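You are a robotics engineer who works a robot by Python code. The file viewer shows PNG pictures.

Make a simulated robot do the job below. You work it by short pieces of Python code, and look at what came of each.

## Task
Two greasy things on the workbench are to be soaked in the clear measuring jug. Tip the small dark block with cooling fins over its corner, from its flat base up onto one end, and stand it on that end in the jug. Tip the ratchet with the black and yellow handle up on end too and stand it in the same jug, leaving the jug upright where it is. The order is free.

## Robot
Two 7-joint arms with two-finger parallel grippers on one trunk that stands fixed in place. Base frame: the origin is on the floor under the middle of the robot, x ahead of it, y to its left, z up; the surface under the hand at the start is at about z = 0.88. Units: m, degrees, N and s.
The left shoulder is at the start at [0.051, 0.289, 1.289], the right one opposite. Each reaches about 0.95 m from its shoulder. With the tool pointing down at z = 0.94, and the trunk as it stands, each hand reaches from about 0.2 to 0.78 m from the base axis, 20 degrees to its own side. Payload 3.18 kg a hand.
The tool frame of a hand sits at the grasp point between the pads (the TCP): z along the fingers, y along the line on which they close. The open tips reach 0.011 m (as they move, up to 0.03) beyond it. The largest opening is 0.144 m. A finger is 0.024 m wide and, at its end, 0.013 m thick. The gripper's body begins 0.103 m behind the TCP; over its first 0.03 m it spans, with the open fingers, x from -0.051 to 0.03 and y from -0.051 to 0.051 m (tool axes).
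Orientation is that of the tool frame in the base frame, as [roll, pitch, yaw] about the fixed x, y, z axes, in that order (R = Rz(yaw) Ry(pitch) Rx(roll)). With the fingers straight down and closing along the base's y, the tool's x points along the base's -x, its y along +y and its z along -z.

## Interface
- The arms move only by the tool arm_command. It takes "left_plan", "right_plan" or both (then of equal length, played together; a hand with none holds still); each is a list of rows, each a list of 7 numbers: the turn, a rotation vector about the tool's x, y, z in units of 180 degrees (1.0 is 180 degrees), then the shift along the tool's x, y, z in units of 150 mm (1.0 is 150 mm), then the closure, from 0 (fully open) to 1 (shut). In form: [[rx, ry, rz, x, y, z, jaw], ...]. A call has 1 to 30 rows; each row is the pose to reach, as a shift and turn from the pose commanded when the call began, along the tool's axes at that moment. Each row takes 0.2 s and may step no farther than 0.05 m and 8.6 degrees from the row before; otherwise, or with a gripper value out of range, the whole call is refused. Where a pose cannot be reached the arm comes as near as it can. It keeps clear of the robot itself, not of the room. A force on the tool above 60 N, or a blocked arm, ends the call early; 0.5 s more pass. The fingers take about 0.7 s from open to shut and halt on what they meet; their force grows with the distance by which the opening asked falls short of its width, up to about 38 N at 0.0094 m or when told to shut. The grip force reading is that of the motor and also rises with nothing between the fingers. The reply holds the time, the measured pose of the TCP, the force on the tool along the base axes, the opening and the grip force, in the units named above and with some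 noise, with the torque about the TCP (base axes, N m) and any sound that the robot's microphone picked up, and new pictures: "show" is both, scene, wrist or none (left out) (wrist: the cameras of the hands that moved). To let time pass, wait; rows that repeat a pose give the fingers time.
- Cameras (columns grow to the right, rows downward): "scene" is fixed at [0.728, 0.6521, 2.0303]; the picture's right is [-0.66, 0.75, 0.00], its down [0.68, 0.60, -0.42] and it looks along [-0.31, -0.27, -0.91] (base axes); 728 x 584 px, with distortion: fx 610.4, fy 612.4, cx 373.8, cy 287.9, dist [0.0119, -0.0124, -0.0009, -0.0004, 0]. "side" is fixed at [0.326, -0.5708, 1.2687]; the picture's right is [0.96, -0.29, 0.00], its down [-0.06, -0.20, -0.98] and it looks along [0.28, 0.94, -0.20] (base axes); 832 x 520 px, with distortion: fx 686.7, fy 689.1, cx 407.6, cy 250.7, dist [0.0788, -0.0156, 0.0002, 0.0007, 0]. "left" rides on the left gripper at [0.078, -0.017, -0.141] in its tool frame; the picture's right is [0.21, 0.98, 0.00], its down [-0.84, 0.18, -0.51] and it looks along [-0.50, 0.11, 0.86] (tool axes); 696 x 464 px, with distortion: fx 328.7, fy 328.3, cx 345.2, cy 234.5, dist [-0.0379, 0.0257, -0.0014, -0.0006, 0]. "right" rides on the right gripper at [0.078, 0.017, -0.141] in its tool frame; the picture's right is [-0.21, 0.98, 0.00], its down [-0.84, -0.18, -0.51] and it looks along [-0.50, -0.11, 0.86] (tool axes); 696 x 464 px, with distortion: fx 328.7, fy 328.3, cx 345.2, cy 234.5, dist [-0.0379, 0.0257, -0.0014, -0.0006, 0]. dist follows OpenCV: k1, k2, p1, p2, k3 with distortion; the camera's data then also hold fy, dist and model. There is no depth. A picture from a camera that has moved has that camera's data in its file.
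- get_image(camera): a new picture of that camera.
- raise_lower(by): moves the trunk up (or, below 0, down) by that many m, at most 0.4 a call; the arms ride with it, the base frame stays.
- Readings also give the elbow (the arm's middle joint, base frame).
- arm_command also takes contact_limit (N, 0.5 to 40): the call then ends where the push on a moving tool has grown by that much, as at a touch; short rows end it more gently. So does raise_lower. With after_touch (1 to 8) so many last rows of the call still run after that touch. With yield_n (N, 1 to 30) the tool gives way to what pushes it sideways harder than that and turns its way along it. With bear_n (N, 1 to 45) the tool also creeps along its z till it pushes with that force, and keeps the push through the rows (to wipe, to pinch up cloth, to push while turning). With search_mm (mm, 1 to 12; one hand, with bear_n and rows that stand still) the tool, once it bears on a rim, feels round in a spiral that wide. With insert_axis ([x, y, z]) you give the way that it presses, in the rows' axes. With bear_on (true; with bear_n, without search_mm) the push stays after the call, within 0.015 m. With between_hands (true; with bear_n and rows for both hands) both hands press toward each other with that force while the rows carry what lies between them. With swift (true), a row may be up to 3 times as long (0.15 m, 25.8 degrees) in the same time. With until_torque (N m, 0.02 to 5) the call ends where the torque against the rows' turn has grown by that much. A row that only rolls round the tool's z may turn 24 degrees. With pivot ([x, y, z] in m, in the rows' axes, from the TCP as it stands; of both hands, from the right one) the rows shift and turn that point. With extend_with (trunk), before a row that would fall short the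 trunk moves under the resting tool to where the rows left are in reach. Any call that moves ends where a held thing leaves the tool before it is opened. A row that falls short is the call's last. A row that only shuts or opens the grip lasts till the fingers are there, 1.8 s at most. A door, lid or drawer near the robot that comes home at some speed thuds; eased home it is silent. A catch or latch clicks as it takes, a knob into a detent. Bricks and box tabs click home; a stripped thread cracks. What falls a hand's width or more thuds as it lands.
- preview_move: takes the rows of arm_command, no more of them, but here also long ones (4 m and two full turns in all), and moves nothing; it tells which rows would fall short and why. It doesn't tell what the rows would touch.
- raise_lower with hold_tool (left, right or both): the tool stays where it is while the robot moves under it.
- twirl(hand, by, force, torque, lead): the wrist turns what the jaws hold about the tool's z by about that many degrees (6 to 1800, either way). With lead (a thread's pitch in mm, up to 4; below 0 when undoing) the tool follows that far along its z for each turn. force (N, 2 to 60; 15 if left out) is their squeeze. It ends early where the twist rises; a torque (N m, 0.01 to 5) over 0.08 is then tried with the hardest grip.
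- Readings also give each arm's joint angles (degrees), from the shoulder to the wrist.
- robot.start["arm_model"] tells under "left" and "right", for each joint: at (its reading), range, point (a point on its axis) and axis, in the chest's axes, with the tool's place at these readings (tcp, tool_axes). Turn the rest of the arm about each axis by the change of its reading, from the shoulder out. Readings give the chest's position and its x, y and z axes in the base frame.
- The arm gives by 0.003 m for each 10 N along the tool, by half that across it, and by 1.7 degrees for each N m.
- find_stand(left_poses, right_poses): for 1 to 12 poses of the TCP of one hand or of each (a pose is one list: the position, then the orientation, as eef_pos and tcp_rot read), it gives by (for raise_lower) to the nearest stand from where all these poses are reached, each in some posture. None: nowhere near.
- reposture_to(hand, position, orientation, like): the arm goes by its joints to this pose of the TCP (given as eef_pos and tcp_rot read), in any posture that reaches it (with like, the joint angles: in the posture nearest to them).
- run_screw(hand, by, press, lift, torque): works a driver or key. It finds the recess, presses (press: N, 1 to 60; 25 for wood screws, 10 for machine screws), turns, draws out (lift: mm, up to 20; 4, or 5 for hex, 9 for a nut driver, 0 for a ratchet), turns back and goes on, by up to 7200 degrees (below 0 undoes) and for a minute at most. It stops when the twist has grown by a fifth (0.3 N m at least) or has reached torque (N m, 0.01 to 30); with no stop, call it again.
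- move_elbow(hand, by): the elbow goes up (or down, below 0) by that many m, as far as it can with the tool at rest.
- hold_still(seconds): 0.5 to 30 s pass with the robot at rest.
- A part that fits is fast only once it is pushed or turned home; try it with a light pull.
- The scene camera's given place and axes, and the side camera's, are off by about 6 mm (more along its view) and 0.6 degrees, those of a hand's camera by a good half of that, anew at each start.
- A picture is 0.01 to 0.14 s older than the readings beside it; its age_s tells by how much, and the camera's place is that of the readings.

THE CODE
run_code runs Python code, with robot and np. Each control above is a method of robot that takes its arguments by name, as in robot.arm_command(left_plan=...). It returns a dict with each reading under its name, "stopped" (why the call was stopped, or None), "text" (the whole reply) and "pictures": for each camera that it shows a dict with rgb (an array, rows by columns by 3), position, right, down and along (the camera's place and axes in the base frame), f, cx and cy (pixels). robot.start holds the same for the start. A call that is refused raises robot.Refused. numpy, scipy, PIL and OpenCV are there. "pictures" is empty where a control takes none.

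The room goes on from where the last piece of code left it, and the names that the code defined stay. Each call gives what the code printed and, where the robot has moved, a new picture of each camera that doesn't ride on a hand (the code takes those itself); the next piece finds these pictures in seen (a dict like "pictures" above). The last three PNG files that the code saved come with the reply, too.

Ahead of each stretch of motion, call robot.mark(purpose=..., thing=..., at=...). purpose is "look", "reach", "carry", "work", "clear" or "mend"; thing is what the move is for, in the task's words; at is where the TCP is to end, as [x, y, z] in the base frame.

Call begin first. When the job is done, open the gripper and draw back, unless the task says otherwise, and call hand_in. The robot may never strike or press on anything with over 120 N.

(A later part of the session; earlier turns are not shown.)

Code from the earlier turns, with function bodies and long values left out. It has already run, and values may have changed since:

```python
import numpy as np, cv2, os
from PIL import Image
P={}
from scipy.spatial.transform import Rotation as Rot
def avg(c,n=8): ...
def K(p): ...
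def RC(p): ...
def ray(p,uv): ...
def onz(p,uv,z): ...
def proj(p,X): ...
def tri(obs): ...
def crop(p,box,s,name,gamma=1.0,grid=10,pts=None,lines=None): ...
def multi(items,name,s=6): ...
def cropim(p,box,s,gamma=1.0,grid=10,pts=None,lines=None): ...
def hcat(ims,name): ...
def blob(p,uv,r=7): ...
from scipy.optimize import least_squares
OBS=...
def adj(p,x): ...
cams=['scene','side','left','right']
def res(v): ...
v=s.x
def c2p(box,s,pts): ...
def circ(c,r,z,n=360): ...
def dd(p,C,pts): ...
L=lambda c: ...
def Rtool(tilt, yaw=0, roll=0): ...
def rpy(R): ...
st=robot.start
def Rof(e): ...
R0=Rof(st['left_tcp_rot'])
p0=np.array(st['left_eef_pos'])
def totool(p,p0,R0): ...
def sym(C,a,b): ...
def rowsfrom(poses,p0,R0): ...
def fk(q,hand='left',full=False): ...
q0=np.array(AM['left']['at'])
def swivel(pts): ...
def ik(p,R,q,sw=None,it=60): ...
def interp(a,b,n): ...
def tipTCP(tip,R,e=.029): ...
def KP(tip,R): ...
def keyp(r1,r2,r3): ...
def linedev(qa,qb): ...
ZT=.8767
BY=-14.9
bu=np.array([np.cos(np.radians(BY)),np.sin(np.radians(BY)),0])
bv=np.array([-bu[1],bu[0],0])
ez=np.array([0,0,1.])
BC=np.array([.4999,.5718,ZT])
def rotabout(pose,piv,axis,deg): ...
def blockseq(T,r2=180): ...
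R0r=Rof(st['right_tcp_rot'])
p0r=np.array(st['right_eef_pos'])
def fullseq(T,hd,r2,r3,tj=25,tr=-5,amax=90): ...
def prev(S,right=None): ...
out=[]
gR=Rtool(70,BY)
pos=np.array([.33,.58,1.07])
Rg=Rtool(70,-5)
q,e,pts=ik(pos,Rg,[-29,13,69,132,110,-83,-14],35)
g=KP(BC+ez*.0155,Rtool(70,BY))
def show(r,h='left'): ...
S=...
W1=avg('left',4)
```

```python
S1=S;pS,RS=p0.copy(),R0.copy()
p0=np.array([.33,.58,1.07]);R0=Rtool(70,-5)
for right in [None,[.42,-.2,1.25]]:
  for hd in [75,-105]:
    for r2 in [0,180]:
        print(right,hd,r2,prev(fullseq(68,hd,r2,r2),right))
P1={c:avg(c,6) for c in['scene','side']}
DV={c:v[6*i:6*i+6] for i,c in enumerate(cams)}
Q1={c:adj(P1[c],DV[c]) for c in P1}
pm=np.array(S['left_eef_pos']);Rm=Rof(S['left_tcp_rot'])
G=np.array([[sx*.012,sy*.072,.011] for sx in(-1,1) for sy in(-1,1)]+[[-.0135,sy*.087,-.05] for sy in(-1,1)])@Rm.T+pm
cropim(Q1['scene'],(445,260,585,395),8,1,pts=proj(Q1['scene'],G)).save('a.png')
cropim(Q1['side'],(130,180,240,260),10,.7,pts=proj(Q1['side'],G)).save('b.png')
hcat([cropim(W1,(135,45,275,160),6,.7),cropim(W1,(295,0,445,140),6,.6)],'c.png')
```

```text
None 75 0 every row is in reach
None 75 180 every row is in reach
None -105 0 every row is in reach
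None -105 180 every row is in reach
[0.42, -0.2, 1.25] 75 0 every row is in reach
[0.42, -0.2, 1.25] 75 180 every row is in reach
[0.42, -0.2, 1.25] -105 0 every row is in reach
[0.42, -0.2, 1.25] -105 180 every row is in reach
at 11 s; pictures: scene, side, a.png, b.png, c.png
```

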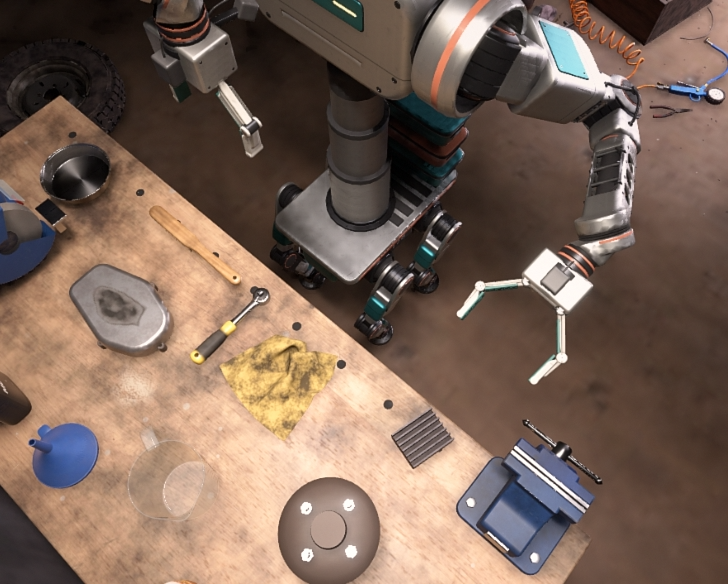

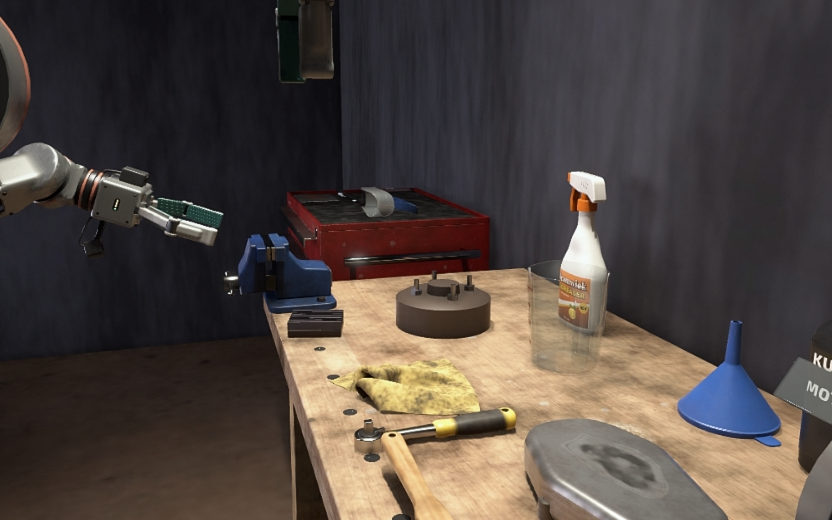

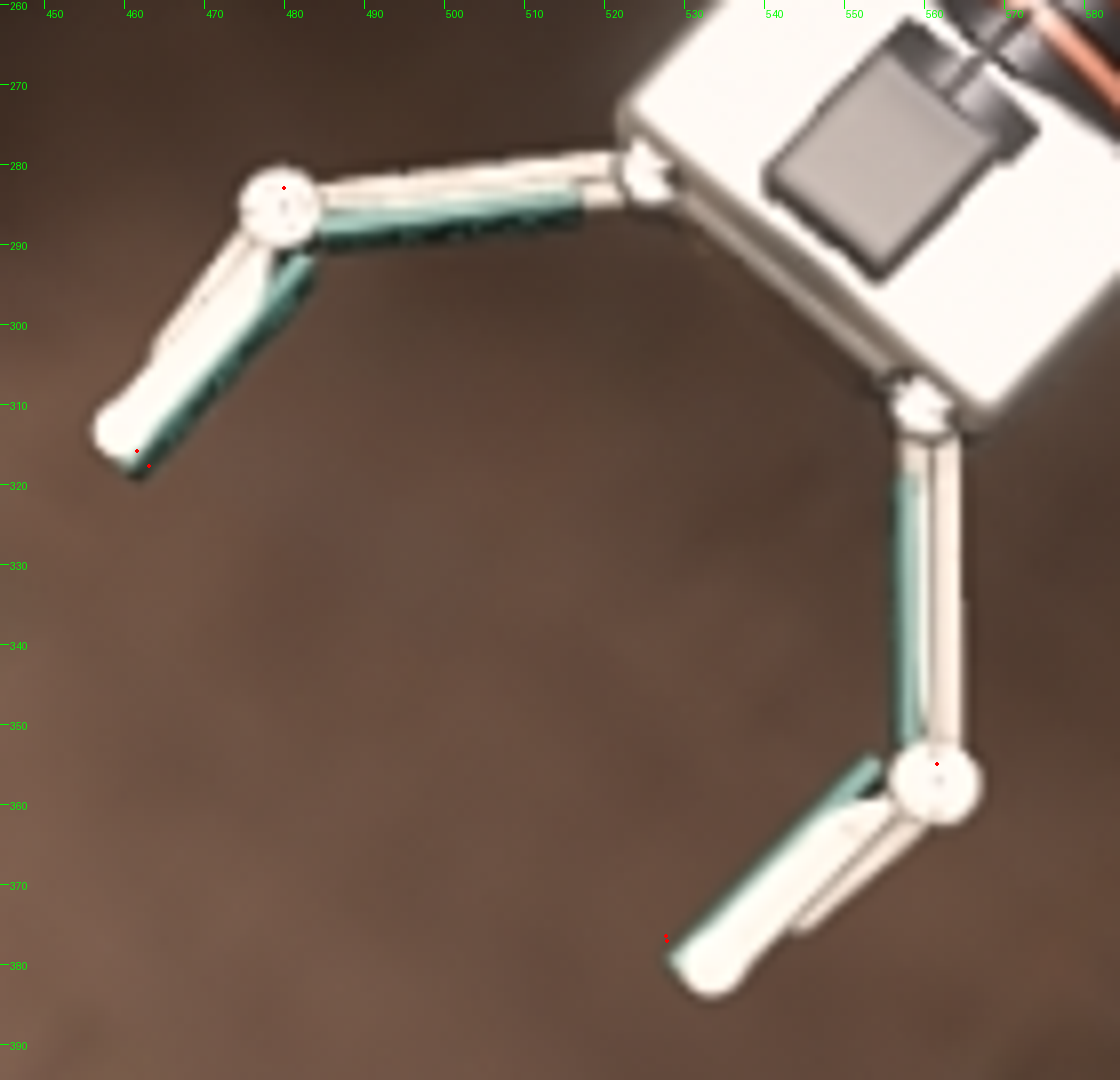

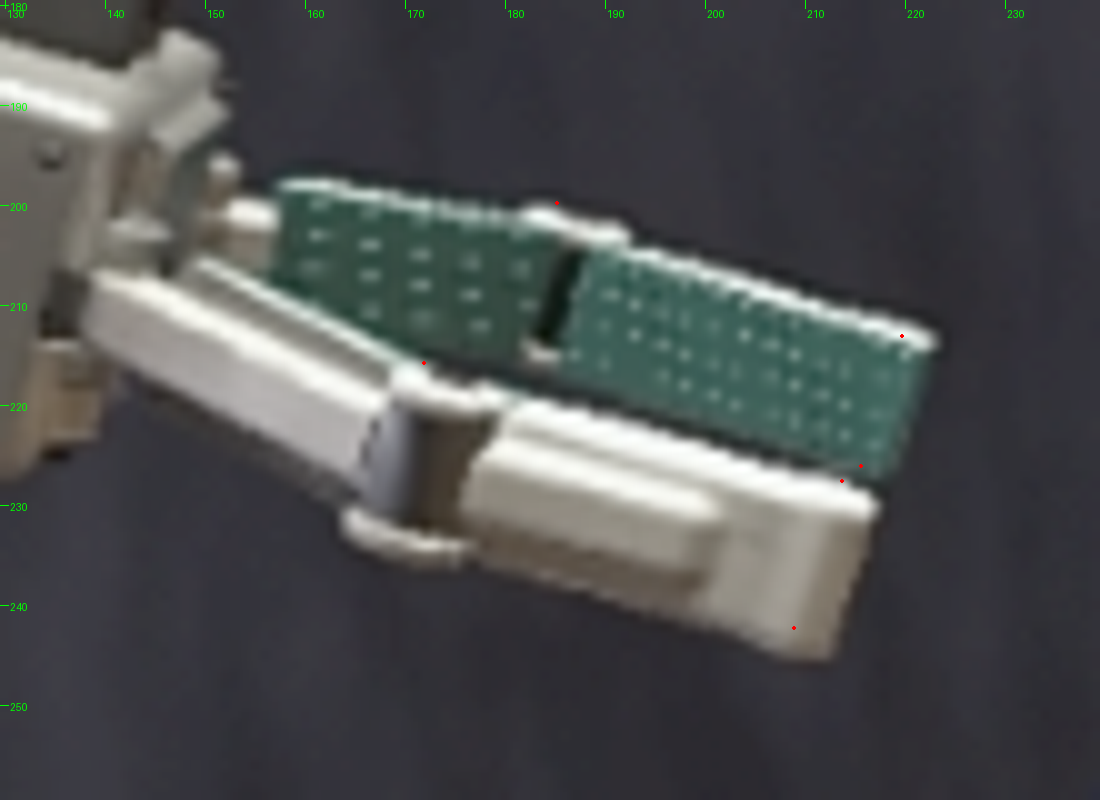

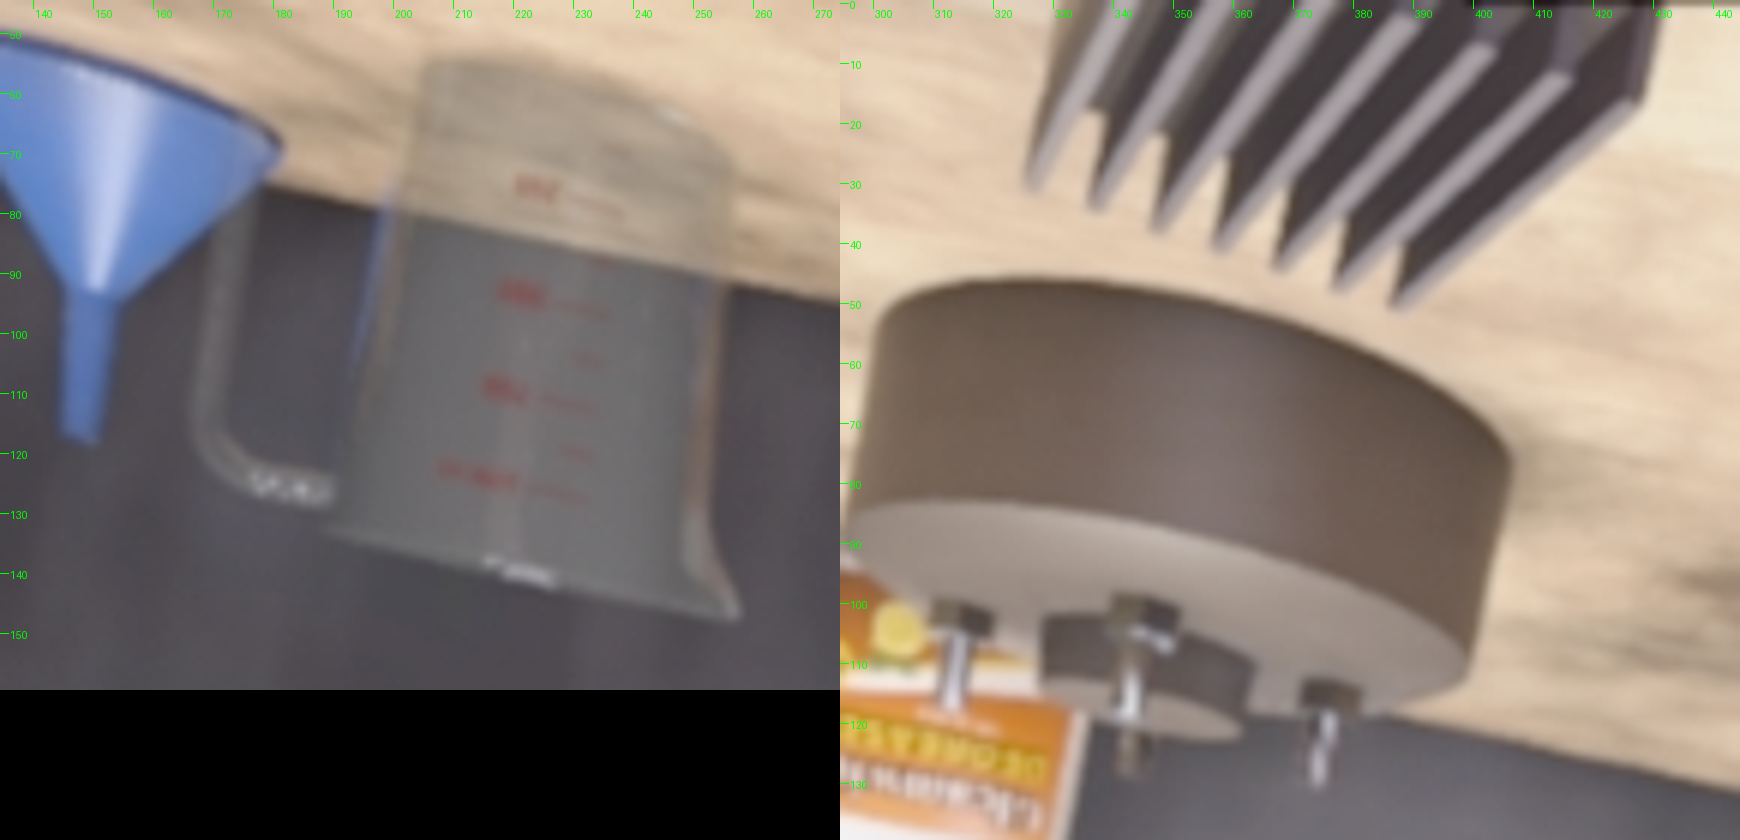

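```python
# views: name -> (camera, picture)
VW={'scene':('scene',P['scene']),'side':('side',P['side']),'left':('left',P['left']),'right':('right',P['right']),'w1':('left',W1)}
OBS['bB']['w1']=(326.3,31.3);OBS['bC']['w1']=(387.3,51.2);OBS['bD']['w1']=(426.7,16.3);OBS['hub']['w1']=(344.4,117.6);OBS['funnel']['w1']=(147.7,117.7)
OBS['bolt'].pop('left',None);OBS['bolt']['w1']=(501.5,59.5);OBS['H1'].pop('left',None)
# gripper marks: (view, tool pose, kind, sx, sy, uv)
GO=[('left',(pS,RS),'k',1,-1,(82.3,217.5)),('left',(pS,RS),'k',1,1,(579.3,306.5)),('left',(pS,RS),'t',1,-1,(201.5,168)),('left',(pS,RS),'t',1,1,(484,226)),('left',(pS,RS),'t',-1,-1,(201,211)),('left',(pS,RS),'t',-1,1,(466.5,262)),
('scene',(pm,Rm),'k',-1,-1,(479.8,285.2)),('scene',(pm,Rm),'k',-1,1,(561.9,357)),('scene',(pm,Rm),'t',-1,1,(528,379.3)),
('side',(pm,Rm),'t',-1,1,(222.8,213.7)),('side',(pm,Rm),'t',1,1,(218.5,227.5)),('side',(pm,Rm),'k',-1,1,(187,201.7)),('side',(pm,Rm),'k',-1,-1,(174,218.3)),
('scene',(pS,RS),'k',-1,-1,(619.2,209.3)),('scene',(p0r,R0r),'k',-1,1,(244.3,130.7)),('side',(p0r,R0r),'t',1,1,(279,81.5)),('side',(p0r,R0r),'t',-1,1,(305,81.3))]
def adjc(p,x):  # correction in the camera's own axes
    M=RC(p).T;return adj(p,np.r_[M@x[:3],M@x[3:]])
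def BA():
    names=list(OBS);hv=[k for k in VW if VW[k][0] in('left','right')];n0=30+6*len(hv)
    def views(v):
        D={c:v[6*i:6*i+6] for i,c in enumerate(cams)};V={k:adjc(p,D[c]) for k,(c,p) in VW.items()};V0=dict(V)
        for i,k in enumerate(hv):V[k]=adj(V[k],v[30+6*i:36+6*i])
        return D,V,V0
    def gp(v,pose,kind,sx,sy):
        X=np.array([v[25]*sx,v[26]*sy,v[27]]) if kind=='k' else np.array([v[28]*sx,.072*sy,v[29]]);return pose[0]+pose[1]@X
    def res(v):
        D,V,V0=views(v);r=[]
        for i,c in enumerate(cams):
            s=1 if i<2 else .55
            r+=list(D[c][:3]/(np.array([.004,.004,.007])*s))+list(D[c][3:]/(np.radians(.4)*s))
        for i in range(len(hv)):r+=list(v[30+6*i:33+6*i]/.0004)+list(v[33+6*i:36+6*i]/np.radians(.07))
        r+=[(v[28]-.012)/.0005,(v[29]-.011)/.0007]
        for j,n in enumerate(names):
            X=v[n0+3*j:n0+3+3*j]
            for c,uv in OBS[n].items(): r+=list((proj(V[c],X)[0]-uv)/.4)
            if n[0]=='H': r.append((X[2]-v[24])/.0003)
        for c,pose,kind,sx,sy,uv in GO: r+=list((proj(V0[c],gp(v,pose,kind,sx,sy))[0]-uv)/.7)
        return np.array(r)
    v0=np.r_[np.zeros(24),.877,.0135,.087,-.05,.012,.011,np.zeros(6*len(hv)),np.concatenate([tri([(VW[c][1],uv) for c,uv in OBS[n].items()])[0] for n in names])]
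    v=least_squares(res,v0,x_scale=.01).x;v=least_squares(res,v,loss='soft_l1',x_scale=.01,max_nfev=15).x
    D,V,V0=views(v);print(v[:24].reshape(4,6),v[24:30])
    XX={n:v[n0+3*j:n0+3+3*j] for j,n in enumerate(names)}
    for n in names:print(n,XX[n],[tuple(map(float,np.round(proj(V[c],XX[n])[0]-uv,1))) for c,uv in OBS[n].items()])
    print([tuple(map(float,np.round(proj(V0[c],gp(v,pose,kind,sx,sy))[0]-uv,1))) for c,pose,kind,sx,sy,uv in GO])
    return D,V,XX,v[24]
D,V,XX,ZT=BA()
```

```text
[[ 0.0012 -0.0012  0.0164  0.0075  0.0038  0.0031]
 [-0.0021 -0.001  -0.0018 -0.0094 -0.0067 -0.0022]
 [ 0.0007 -0.0013  0.0017  0.0029  0.0027 -0.0042]
 [ 0.0022 -0.0003 -0.0043  0.0026 -0.0086  0.0022]] [ 0.8791  0.0131  0.086  -0.0493  0.0118  0.0108]
H1 [0.4859 0.1199 0.8792] [(0.2, 0.0), (0.1, 0.0), (-0.1, -0.0)]
H2 [0.4857 0.2399 0.8792] [(-0.0, 0.1), (0.2, 0.0), (-0.0, -0.3)]
H3 [0.4858 0.3599 0.8791] [(-0.4, -0.1), (0.1, -0.1), (0.2, -0.2)]
H4 [0.4857 0.4798 0.879 ] [(-0.2, 0.1), (0.1, -0.2), (0.2, -0.3), (-0.4, -0.0)]
H5 [ 0.4872 -0.2392  0.8791] [(0.2, 0.3), (-0.2, 0.1)]
rhole [0.6585 0.1451 0.9022] [(0.1, 0.1), (0.1, 0.0), (0.1, -0.2), (-0.2, 0.1)]
whole [0.501  0.0888 0.9196] [(0.0, 0.1), (-0.0, -0.0), (-0.1, 0.0)]
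funnel [0.9417 0.1004 1.0035] [(-0.7, -0.2), (-0.1, -0.1), (0.1, -0.1), (0.3, -0.3)]
hub [0.7203 0.5503 0.953 ] [(0.1, -0.0), (-0.2, -0.0), (-0.1, 0.2), (0.0, 0.2), (-0.0, -0.2)]
bolt [0.5251 0.7029 0.899 ] [(0.3, 0.1), (-0.1, 1.0), (-0.1, 0.1)]
bA [0.4438 0.5481 0.9061] [(0.4, -0.4), (0.1, -0.2), (-0.2, 0.2), (0.3, -0.0)]
bB [0.5293 0.5253 0.9066] [(0.1, 0.3), (-0.7, 0.3), (0.1, 0.3), (0.1, -0.0), (-0.2, 0.1)]
bC [0.5462 0.5902 0.9066] [(0.1, -0.1), (0.2, -0.3), (-0.4, -0.1), (0.0, -0.0), (0.1, 0.1)]
bD [0.46   0.6126 0.9063] [(-0.1, -0.5), (0.2, 0.1), (-0.0, 0.1), (0.2, 0.0)]
HbA [0.4437 0.5473 0.8792] [(0.3, 0.1), (0.1, -0.1), (0.0, -0.2)]
HbB [0.5287 0.5249 0.8792] [(0.0, 0.4), (0.1, 0.0)]
sq [0.4871 0.1453 0.911 ] [(-0.2, -0.9), (-0.3, 0.3), (0.6, 0.3), (0.0, 0.3)]
[(-0.0, 0.3), (0.2, 0.2), (-0.2, -0.5), (-0.0, -1.2), (0.2, 0.3), (-0.4, -0.8), (-0.1, 0.4), (-0.9, 0.3), (-0.1, -0.3), (-1.0, 0.2), (-0.8, -0.8), (0.5, -0.6), (0.8, -0.9), (0.5, 0.2), (-0.1, 1.4), (0.6, -0.4), (-1.6, 0.1)]
at 11 s; pictures: none, as the robot has not moved
```

```python
BC=np.array([.4948,.5690,ZT]);BY=-14.7
bu=np.array([np.cos(np.radians(BY)),np.sin(np.radians(BY)),0]);bv=np.array([-bu[1],bu[0],0])
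CMD=[p0.copy(),R0.copy(),0.]
def jaw(w): return float(np.clip(1-w/.144,0,1))
def ss(x): x=np.clip(x,0,1);return x*x*(3-2*x)
def bez(pts,s):
    pts=[np.array(p,float) for p in pts]
    while len(pts)>1: pts=[a+(b-a)*s for a,b in zip(pts[:-1],pts[1:])]
    return pts[0]
def slerp(A,B,s): return Rot.from_rotvec(Rot.from_matrix(B@A.T).as_rotvec()*s).as_matrix()@A
def timed(f,vp=.035,vr=7.,ramp=2.5,nmax=30):
    s=np.linspace(0,1,301);F=[f(x) for x in s]
    d=np.array([max(np.linalg.norm(b[0]-a[0])/vp,np.degrees(Rot.from_matrix(b[1]@a[1].T).magnitude())/vr,1e-6) for a,b in zip(F[:-1],F[1:])]);c=np.r_[0,np.cumsum(d)]
    for n in range(1,nmax+1):
        k=np.arange(n);w=np.minimum(1,np.minimum(k+.8,n-k-.2)/ramp)
        if w.sum()>=c[-1]:break
    return [f(x) for x in np.interp(np.cumsum(w)/w.sum()*c[-1],c,s)]
def pv(poses): return robot.preview_move(left_plan=rowsfrom(poses,CMD[0],CMD[1]))['text']
def meas(S): return np.array(S['left_eef_pos']),Rof(S['left_tcp_rot'])
def go(poses,check=True,**kw):
    global S
    if check:
        t=pv(poses)
        if 'every row' not in t: raise Exception(t)
    S=robot.arm_command(left_plan=rowsfrom(poses,CMD[0],CMD[1]),**kw)
    p,R=meas(S)
    print('rows',len(poses),'stopped',S['stopped'],'| pos',p,'err mm',((p-poses[-1][0])*1000).round(1),'rot err',np.degrees(Rot.from_matrix(R@poses[-1][1].T).as_rotvec()).round(2))
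    print('  F',S['left_wrist_force'],'T',S['left_wrist_torque'],'w',S['left_gripper_width'],'ff',S['left_finger_force'],'q',S['left_joint angles'],{k:v for k,v in S.items() if k not in st})
    if S['stopped']: CMD[:]=[p,R,poses[-1][2]]
    else: CMD[:]=[np.array(poses[-1][0]),poses[-1][1],poses[-1][2]]
    return S
g=KP(BC+ez*.016+bu*.004,Rtool(68,BY));a=list(CMD)
f=lambda s:(bez([a[0],g[0]-bu*.085+ez*.10,g[0]-bu*.045+ez*.04,g[0]],s),slerp(a[1],g[1],ss(s/.6)),jaw(.094)*ss(s/.5))
go(timed(f,.03))
W2=avg('left',4);S2=S;Image.fromarray(W2['rgb']).save('a.png')
```

```text
rows 10 stopped None | pos [0.4739 0.5753 0.9054] err mm [ 1.2  0.5 -0.6] rot err [-0.15  0.04 -0.07]
  F [0.4, 0.0, -0.2] T [0.01, -0.01, 0.02] w 0.0947 ff 0.1 q [-25.6, 31.1, 34.0, 101.2, 105.5, -50.6, -46.1] {"left joints allow a turn about the tool's z of": [130.0, -270.0]}
at 14 s; pictures: scene, side, a.png
```

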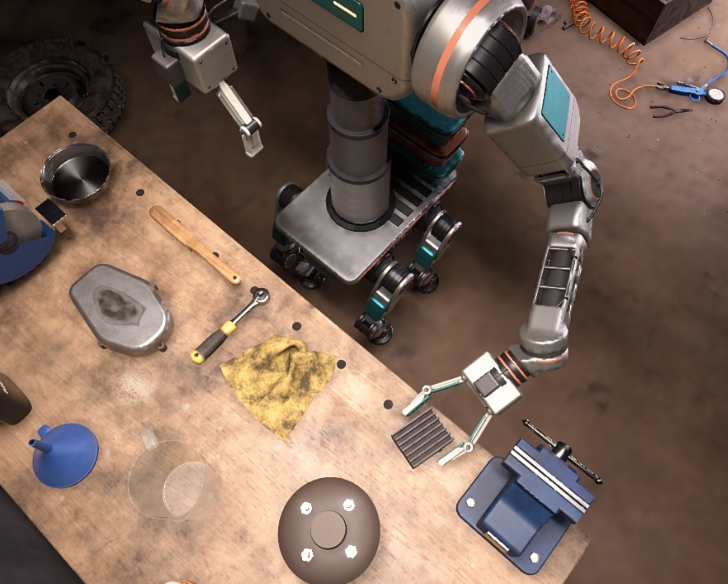

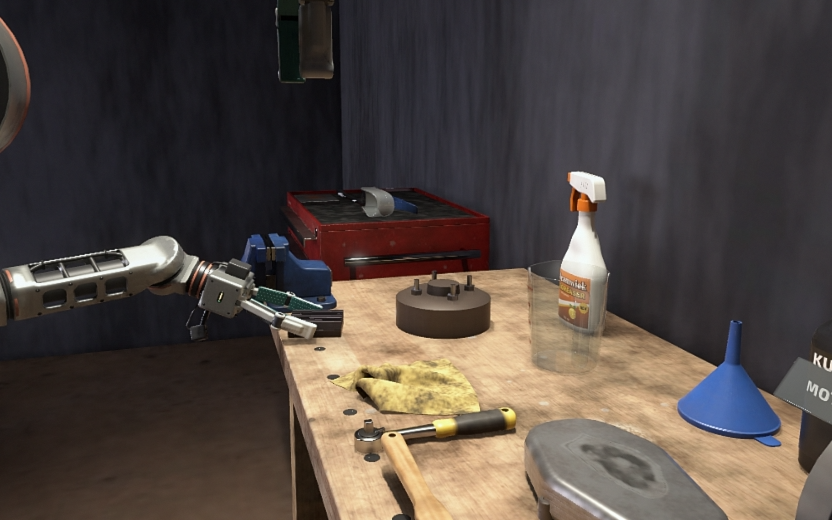

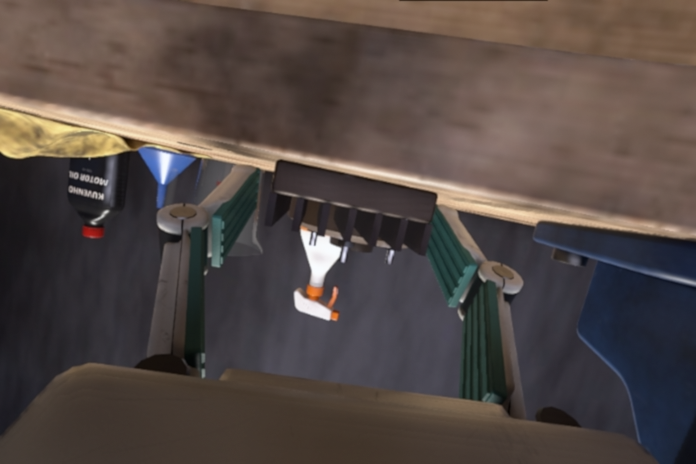

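```python
def boxlines(c,Rb,h):
    C=np.array([[i,j,k] for i in(-1,1) for j in(-1,1) for k in(-1,1)]);X=c+(C*h)@Rb.T
    return [X[[a,b]] for a in range(8) for b in range(a) if np.abs(C[a]-C[b]).sum()==2]
HB=np.array([.0444,.035,.0137]);RB=np.c_[bu,bv,ez]
w=adjc(W2,D['left'])
cropim(w,(240,140,470,275),6,.55,lines=[proj(w,l) for l in boxlines(BC+ez*HB[2],RB,HB)]).save('a.png')
def fixed(n=4): return {c:adjc(avg(c,n),D[c]) for c in['scene','side']}
F=fixed()
hcat([cropim(F['scene'],(380,380,490,480),8,.7),cropim(F['side'],(260,285,360,350),9,.6)],'b.png')
```

```text
at 14 s; pictures: a.png, b.png
```

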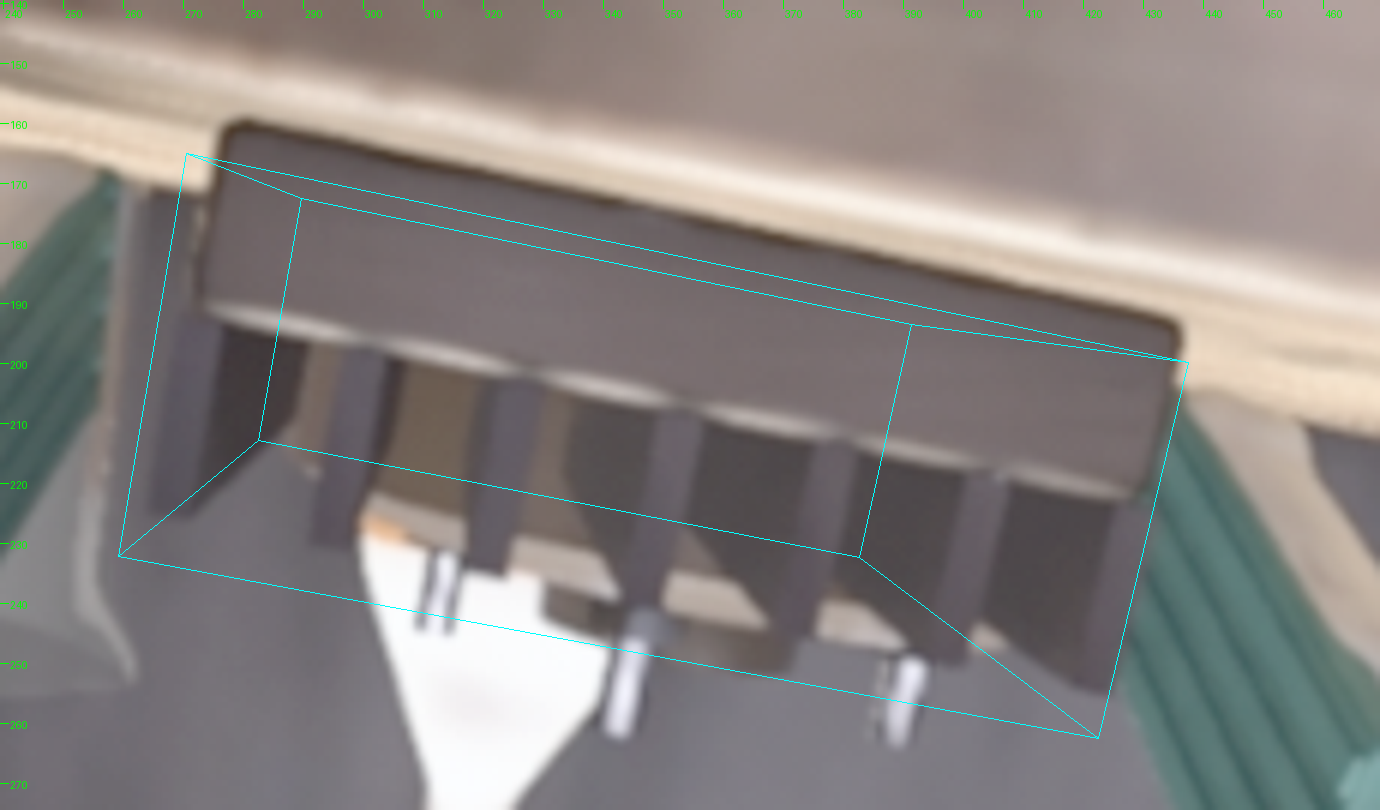

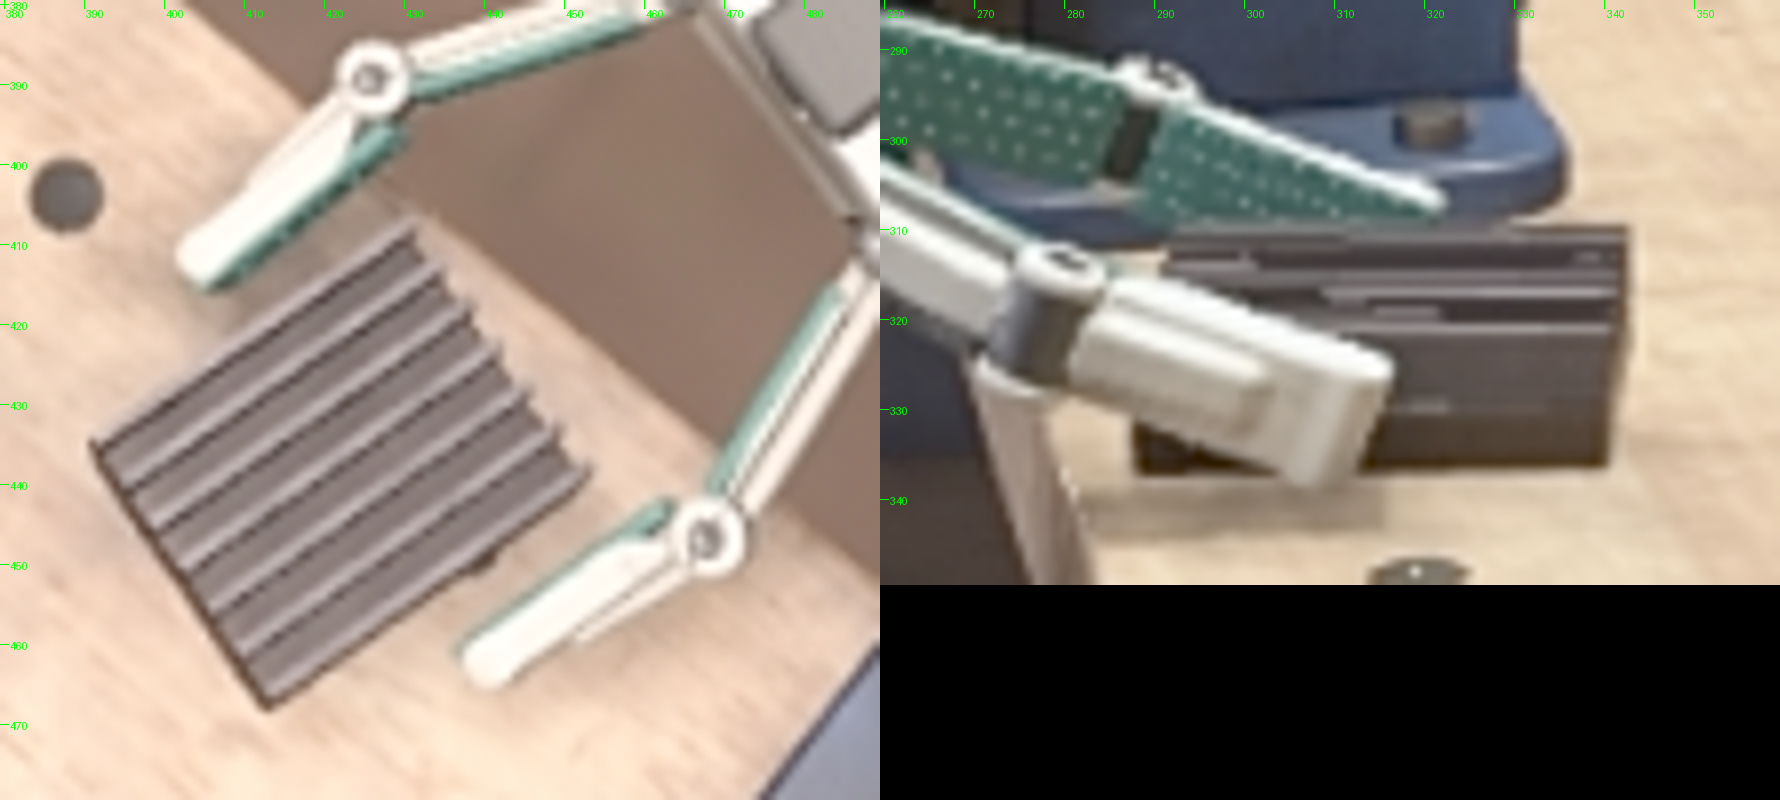

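```python
def ext(w): L=.076;return .011+np.sqrt(L*L-(w/2+.014-.035)**2)-np.sqrt(L*L-.051**2)
print(ext(.0947),ext(.068),ext(.028))
VW['w2']=('left',W2)
OBS['bA']['w2']=(267.5,225.5);OBS['bD']['w2']=(423,254.5);OBS['HbA']['w2']=(276.8,158.7)
OBS['HbD']=dict(w2=(437,192.5),left=(274.5,234.7))
OBS['bolt']['w2']=(568,263)
def gmark(view,S,kind,sx,sy,uv):
    p,R=meas(S);w=S['left_gripper_width'];GO.append((view,(p+R@np.array([0,sy*(w/2-.072),ext(w)-.011]),R),kind,sx,sy,uv))
gmark('scene',S2,'k',-1,-1,(426,389.2));gmark('scene',S2,'k',-1,1,(467.8,446.8));gmark('side',S2,'k',-1,-1,(279.7,313.5));gmark('side',S2,'k',-1,1,(290.5,292.8));gmark('side',S2,'t',-1,1,(322.5,307.5))
gmark('w2',S2,'k',1,-1,(182,211.5));gmark('w2',S2,'k',1,1,(502,272.5))
D,V,XX,ZT=BA()
```

```text
0.025938747351842047 0.029532765498168877 0.030329806622126927
[[ 0.0023 -0.0035  0.0152  0.0047  0.0022  0.0037]
 [-0.0015  0.0005 -0.0041 -0.0078 -0.006  -0.0036]
 [ 0.0004 -0.0012  0.0015  0.0016  0.0035 -0.0035]
 [ 0.0013 -0.0002 -0.0041  0.0011 -0.0078  0.0026]] [ 0.8783  0.0131  0.0861 -0.0494  0.0118  0.0108]
H1 [0.4872 0.1194 0.8783] [(0.2, -0.0), (0.1, -0.0), (-0.1, -0.0)]
H2 [0.487  0.2396 0.8783] [(0.0, 0.0), (0.2, 0.0), (-0.0, -0.3)]
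H3 [0.4871 0.3598 0.8782] [(-0.3, -0.1), (0.1, -0.0), (0.2, -0.3)]
H4 [0.487  0.4799 0.8782] [(-0.2, 0.2), (0.1, -0.0), (0.2, -0.3), (-0.3, -0.1)]
H5 [ 0.4886 -0.2402  0.8783] [(0.2, 0.2), (-0.2, 0.1)]
rhole [0.6601 0.1446 0.9016] [(0.2, 0.1), (0.1, 0.0), (0.1, -0.2), (-0.2, 0.1)]
whole [0.5022 0.0882 0.9187] [(0.0, 0.1), (0.0, -0.0), (-0.1, -0.0)]
funnel [0.9437 0.0996 1.0036] [(-0.7, -0.1), (-0.2, 0.0), (-0.0, -0.0), (0.2, -0.3)]
hub [0.7218 0.5504 0.9531] [(0.0, -0.0), (-0.3, 0.0), (-0.0, 0.2), (0.1, 0.2), (-0.0, -0.2)]
bolt [0.5264 0.7031 0.9005] [(0.3, -0.1), (-0.2, 0.3), (-1.1, 1.6), (0.2, -0.2)]
bA [0.445  0.5483 0.9056] [(0.4, -0.4), (0.1, -0.1), (-0.1, 0.2), (0.3, -0.1), (-0.0, 0.0)]
bB [0.5306 0.5253 0.9064] [(0.1, 0.3), (-0.7, 0.3), (0.1, 0.4), (0.0, -0.0), (-0.2, 0.1)]
bC [0.5475 0.5905 0.9064] [(0.1, -0.1), (0.2, -0.3), (-0.3, -0.1), (0.0, -0.0), (0.1, 0.0)]
bD [0.4618 0.6134 0.9055] [(-0.1, -0.0), (0.4, 0.3), (0.3, 0.2), (0.8, -0.2), (-0.3, 0.2)]
HbA [0.4448 0.5475 0.8783] [(0.3, 0.3), (-0.1, -0.1), (0.0, -0.4), (0.0, 0.1)]
HbB [0.5302 0.5254 0.8784] [(0.0, 0.6), (0.1, 0.0)]
sq [0.4883 0.1448 0.9102] [(-0.1, -1.0), (-0.3, 0.3), (0.6, 0.3), (0.0, 0.3)]
HbD [0.4634 0.6133 0.8782] [(-0.0, 0.1), (-0.0, -0.0)]
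[(0.2, -0.2), (0.9, -0.5), (0.1, -0.9), (0.2, -1.8), (0.6, -0.1), (-0.2, -1.4), (0.1, -0.1), (-0.6, -0.1), (0.1, -0.8), (-1.5, 0.1), (-1.3, -0.8), (0.1, -0.7), (0.4, -1.2), (0.4, 0.2), (0.2, 1.7), (0.2, -0.5), (-2.0, -0.0), (-0.3, 0.6), (-0.7, 0.1), (1.3, -0.9), (0.7, -0.4), (-1.1, -0.5), (-0.8, 12.0), (-3.2, 8.2)]
at 14 s; pictures: none, as the robot has not moved
```

```python
for W,ps in [(P['left'],(pS,RS)),(W1,meas(S1)),(W2,meas(S2))]:
    c=totool(W,*ps);print(c['position'],c['along'],c['down'])
for i in range(3):
    r=robot.get_image(camera='left');c=totool(r['pictures']['left'],*meas(S2));print(c['position'],c['along'])
print(r['text'],r.keys())
hcat([cropim(W2,(140,150,290,290),5,.7),cropim(W2,(410,190,540,330),5,.7)],'a.png')
```

```text
[ 0.0755 -0.0171 -0.141 ] [-0.4947  0.1073  0.8625] [-0.8432  0.1809 -0.5062]
[ 0.0779 -0.0168 -0.1397] [-0.4965  0.106   0.8616] [-0.8424  0.1802 -0.5077]
[ 0.0798 -0.0167 -0.1392] [-0.4968  0.1076  0.8612] [-0.8424  0.1789 -0.5083]
[ 0.0798 -0.0167 -0.1392] [-0.4968  0.1076  0.8612]
[ 0.0798 -0.0167 -0.1392] [-0.4968  0.1076  0.8612]
[ 0.0798 -0.0167 -0.1392] [-0.4968  0.1076  0.8612]
taken dict_keys(['stopped', 'text', 'taken', 'pictures'])
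at 14 s; pictures: a.png
```

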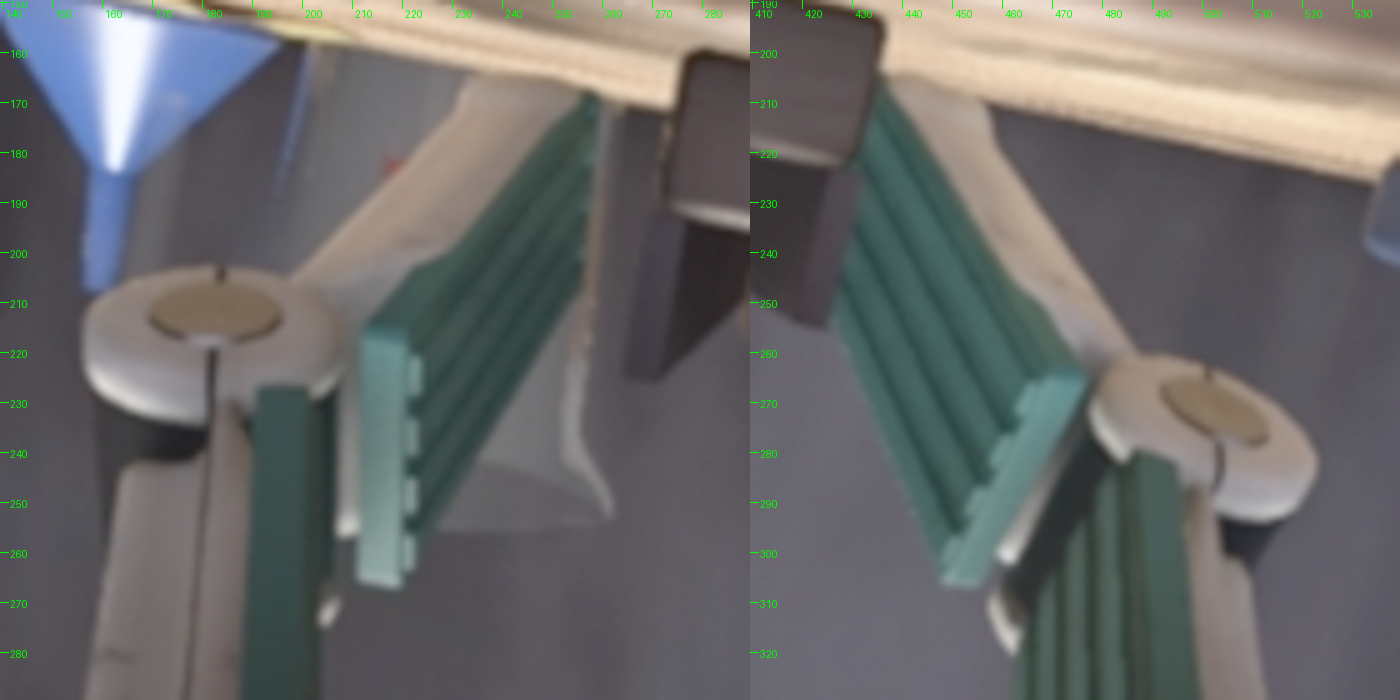

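```python
cs=[totool(W,*ps) for W,ps in [(P['left'],(pS,RS)),(W1,meas(S1)),(W2,meas(S2))]]
MR=Rot.from_matrix([RC(c).T for c in cs]).mean().as_matrix()
def mount(W,pose):
    q=dict(W);p,R=pose;q['position']=p+R@np.array([.078,-.017,-.141]);q['right'],q['down'],q['along']=(R@MR).T;return q
VW['left']=('left',mount(P['left'],(pS,RS)));VW['w1']=('left',mount(W1,meas(S1)));VW['w2']=('left',mount(W2,meas(S2)))
OBS['bolt'].pop('w1')
D,V,XX,ZT=BA()
```

```text
[[ 0.0025 -0.003   0.0157  0.0056  0.0023  0.0034]
 [-0.002  -0.0006 -0.0009 -0.0076 -0.0065 -0.0057]
 [ 0.0002  0.0007  0.0025  0.0026  0.003  -0.0057]
 [ 0.002   0.0001 -0.0047  0.0008 -0.0073  0.0021]] [ 0.8803  0.0131  0.0863 -0.0496  0.0119  0.0106]
H1 [0.4872 0.1201 0.8803] [(0.1, 0.0), (0.1, 0.0), (-0.1, -0.0)]
H2 [0.487  0.2401 0.8803] [(-0.0, 0.1), (0.2, -0.0), (-0.0, -0.3)]
H3 [0.487  0.3601 0.8802] [(-0.4, -0.1), (0.1, -0.1), (0.2, -0.2)]
H4 [0.4868 0.48   0.8802] [(-0.2, 0.2), (0.1, -0.1), (0.2, -0.3), (-0.4, 0.0)]
H5 [ 0.4887 -0.2387  0.8803] [(0.2, 0.3), (-0.2, 0.1)]
rhole [0.6596 0.1454 0.9039] [(0.2, 0.0), (0.1, 0.0), (0.1, -0.1), (-0.2, 0.0)]
whole [0.5021 0.089  0.9207] [(0.0, 0.1), (-0.0, -0.0), (-0.1, -0.0)]
funnel [0.9422 0.1012 1.0061] [(-0.5, -0.3), (-0.1, -0.1), (0.1, -0.1), (0.3, -0.3)]
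hub [0.721  0.5507 0.9548] [(0.1, 0.0), (-0.2, 0.1), (-0.0, 0.2), (0.1, 0.2), (-0.2, -0.1)]
bolt [0.5264 0.7026 0.9023] [(0.1, -0.0), (0.1, 0.1), (-0.0, 0.0)]
bA [0.4447 0.5481 0.9077] [(0.3, -0.5), (0.0, -0.5), (-0.0, 0.2), (0.1, 0.1), (-0.0, -0.1)]
bB [0.5302 0.5254 0.908 ] [(0.1, 0.2), (-0.7, 0.3), (0.0, 0.3), (0.0, -0.0), (-0.2, 0.1)]
bC [0.5471 0.5905 0.9079] [(0.2, -0.1), (0.2, -0.3), (-0.4, -0.1), (0.1, -0.0), (0.1, 0.1)]
bD [0.4611 0.6131 0.9073] [(0.1, -0.3), (0.2, 0.1), (0.2, 0.2), (0.3, 0.0), (-0.1, -0.0)]
HbA [0.4445 0.5472 0.8804] [(0.1, 0.0), (-0.1, -0.1), (-0.1, -0.3), (0.1, -0.0)]
HbB [0.5298 0.5253 0.8803] [(-0.0, 0.4), (0.1, 0.1)]
sq [0.4882 0.1454 0.9122] [(-0.2, -1.0), (-0.3, 0.3), (0.6, 0.3), (0.1, 0.2)]
HbD [0.4627 0.6129 0.8802] [(0.0, 0.1), (-0.2, -0.0)]
[(-0.7, 0.4), (0.2, 0.7), (-0.1, -0.5), (-0.3, -1.2), (0.4, 0.4), (-0.8, -0.7), (0.0, 0.0), (-0.5, 0.2), (0.1, -0.6), (-1.4, 0.4), (-1.2, -0.4), (0.1, -0.5), (0.3, -0.8), (0.3, 0.1), (0.1, 1.7), (0.7, -0.4), (-1.3, 0.2), (-0.4, 0.8), (-0.7, 0.5), (1.3, -0.1), (0.8, 0.2), (-0.9, 0.3), (1.1, 0.4), (0.1, -0.8)]
at 14 s; pictures: none, as the robot has not moved
```

```python
BC=np.array([.4958,.5693,ZT])
go([(CMD[0],CMD[1],1.)],check=False)
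piv=BC+bu*.0444
pm_,Rm_=meas(S);off=CMD[0]-pm_;a=list(CMD)
def ftip(s):
    p,R=rotabout((pm_,a[1]),piv,bv,90*s)
    return (p+off*(1-s)-ez*(.0005*np.sin(np.pi*s)+.0004*ss(s*4)),R,1.)
TIP=timed(ftip,.02,4.2);print(len(TIP),pv(TIP),TIP[-1][0])
```

```text
rows 1 stopped None | pos [0.474  0.5753 0.9054] err mm [ 1.3  0.5 -0.6] rot err [-0.11  0.03  0.02]
  F [0.2, -0.8, 0.4] T [-0.02, 0.07, -0.04] w 0.0701 ff 37.8 q [-25.6, 31.1, 34.0, 101.2, 105.4, -50.6, -46.0] {'left_mean force': [0.14, 0.02, 0.07], 'right_mean force': [0.29, -0.02, 0.03], "left joints allow a turn about the tool's z of": [130.0, -270.0]}
24 every row is in reach [0.5631 0.5519 0.9469]
at 15 s; pictures: scene, side
```

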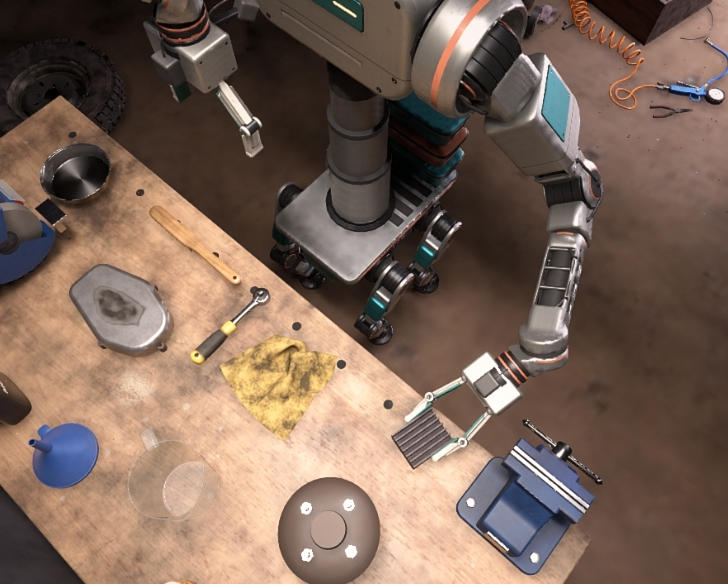

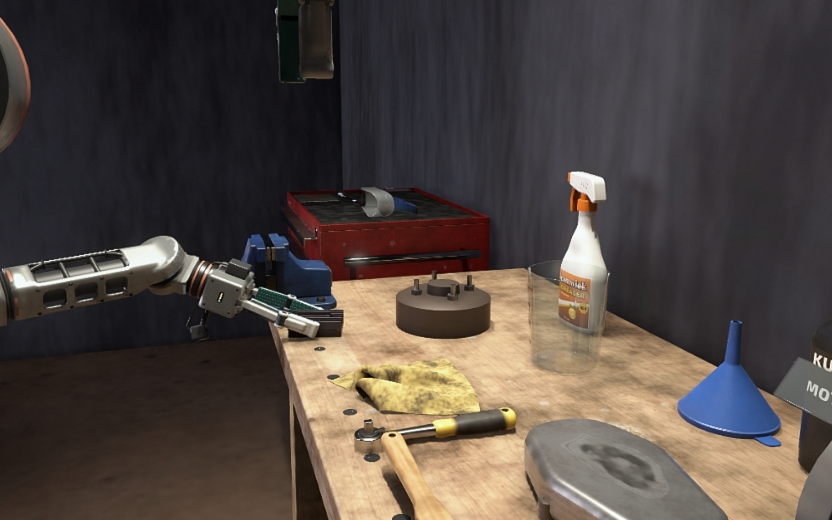

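```python
robot.mark(purpose='work',thing='small dark block with cooling fins',at=[float(x) for x in TIP[-1][0]])
go(TIP)
S3=S;F=fixed();W3=avg('left',3)
BC2=piv+bu*.014+ez*.045;RB2=np.c_[-ez,bv,bu];HB=np.array([.045,.035,.014])
L=boxlines(BC2,RB2,HB);w=adjc(mount(W3,meas(S)),D['left'])
hcat([cropim(F['side'],(300,240,400,350),7,.6,lines=[proj(F['side'],l) for l in L]),cropim(w,(200,100,500,300),4,.55,20,lines=[proj(w,l) for l in L])],'a.png')
```

```text
rows 24 stopped None | pos [0.562  0.5522 0.9475] err mm [-1.1  0.3  0.6] rot err [-0.14 -0.17  0.14]
  F [0.1, 0.1, -1.8] T [-0.03, -0.01, 0.0] w 0.0701 ff 37.6 q [65.5, 43.1, -56.3, 51.8, 121.4, -147.5, 47.3] {"left joints allow a turn about the tool's z of": [230.0, -140.0]}
at 20 s; pictures: scene, side, a.png
```

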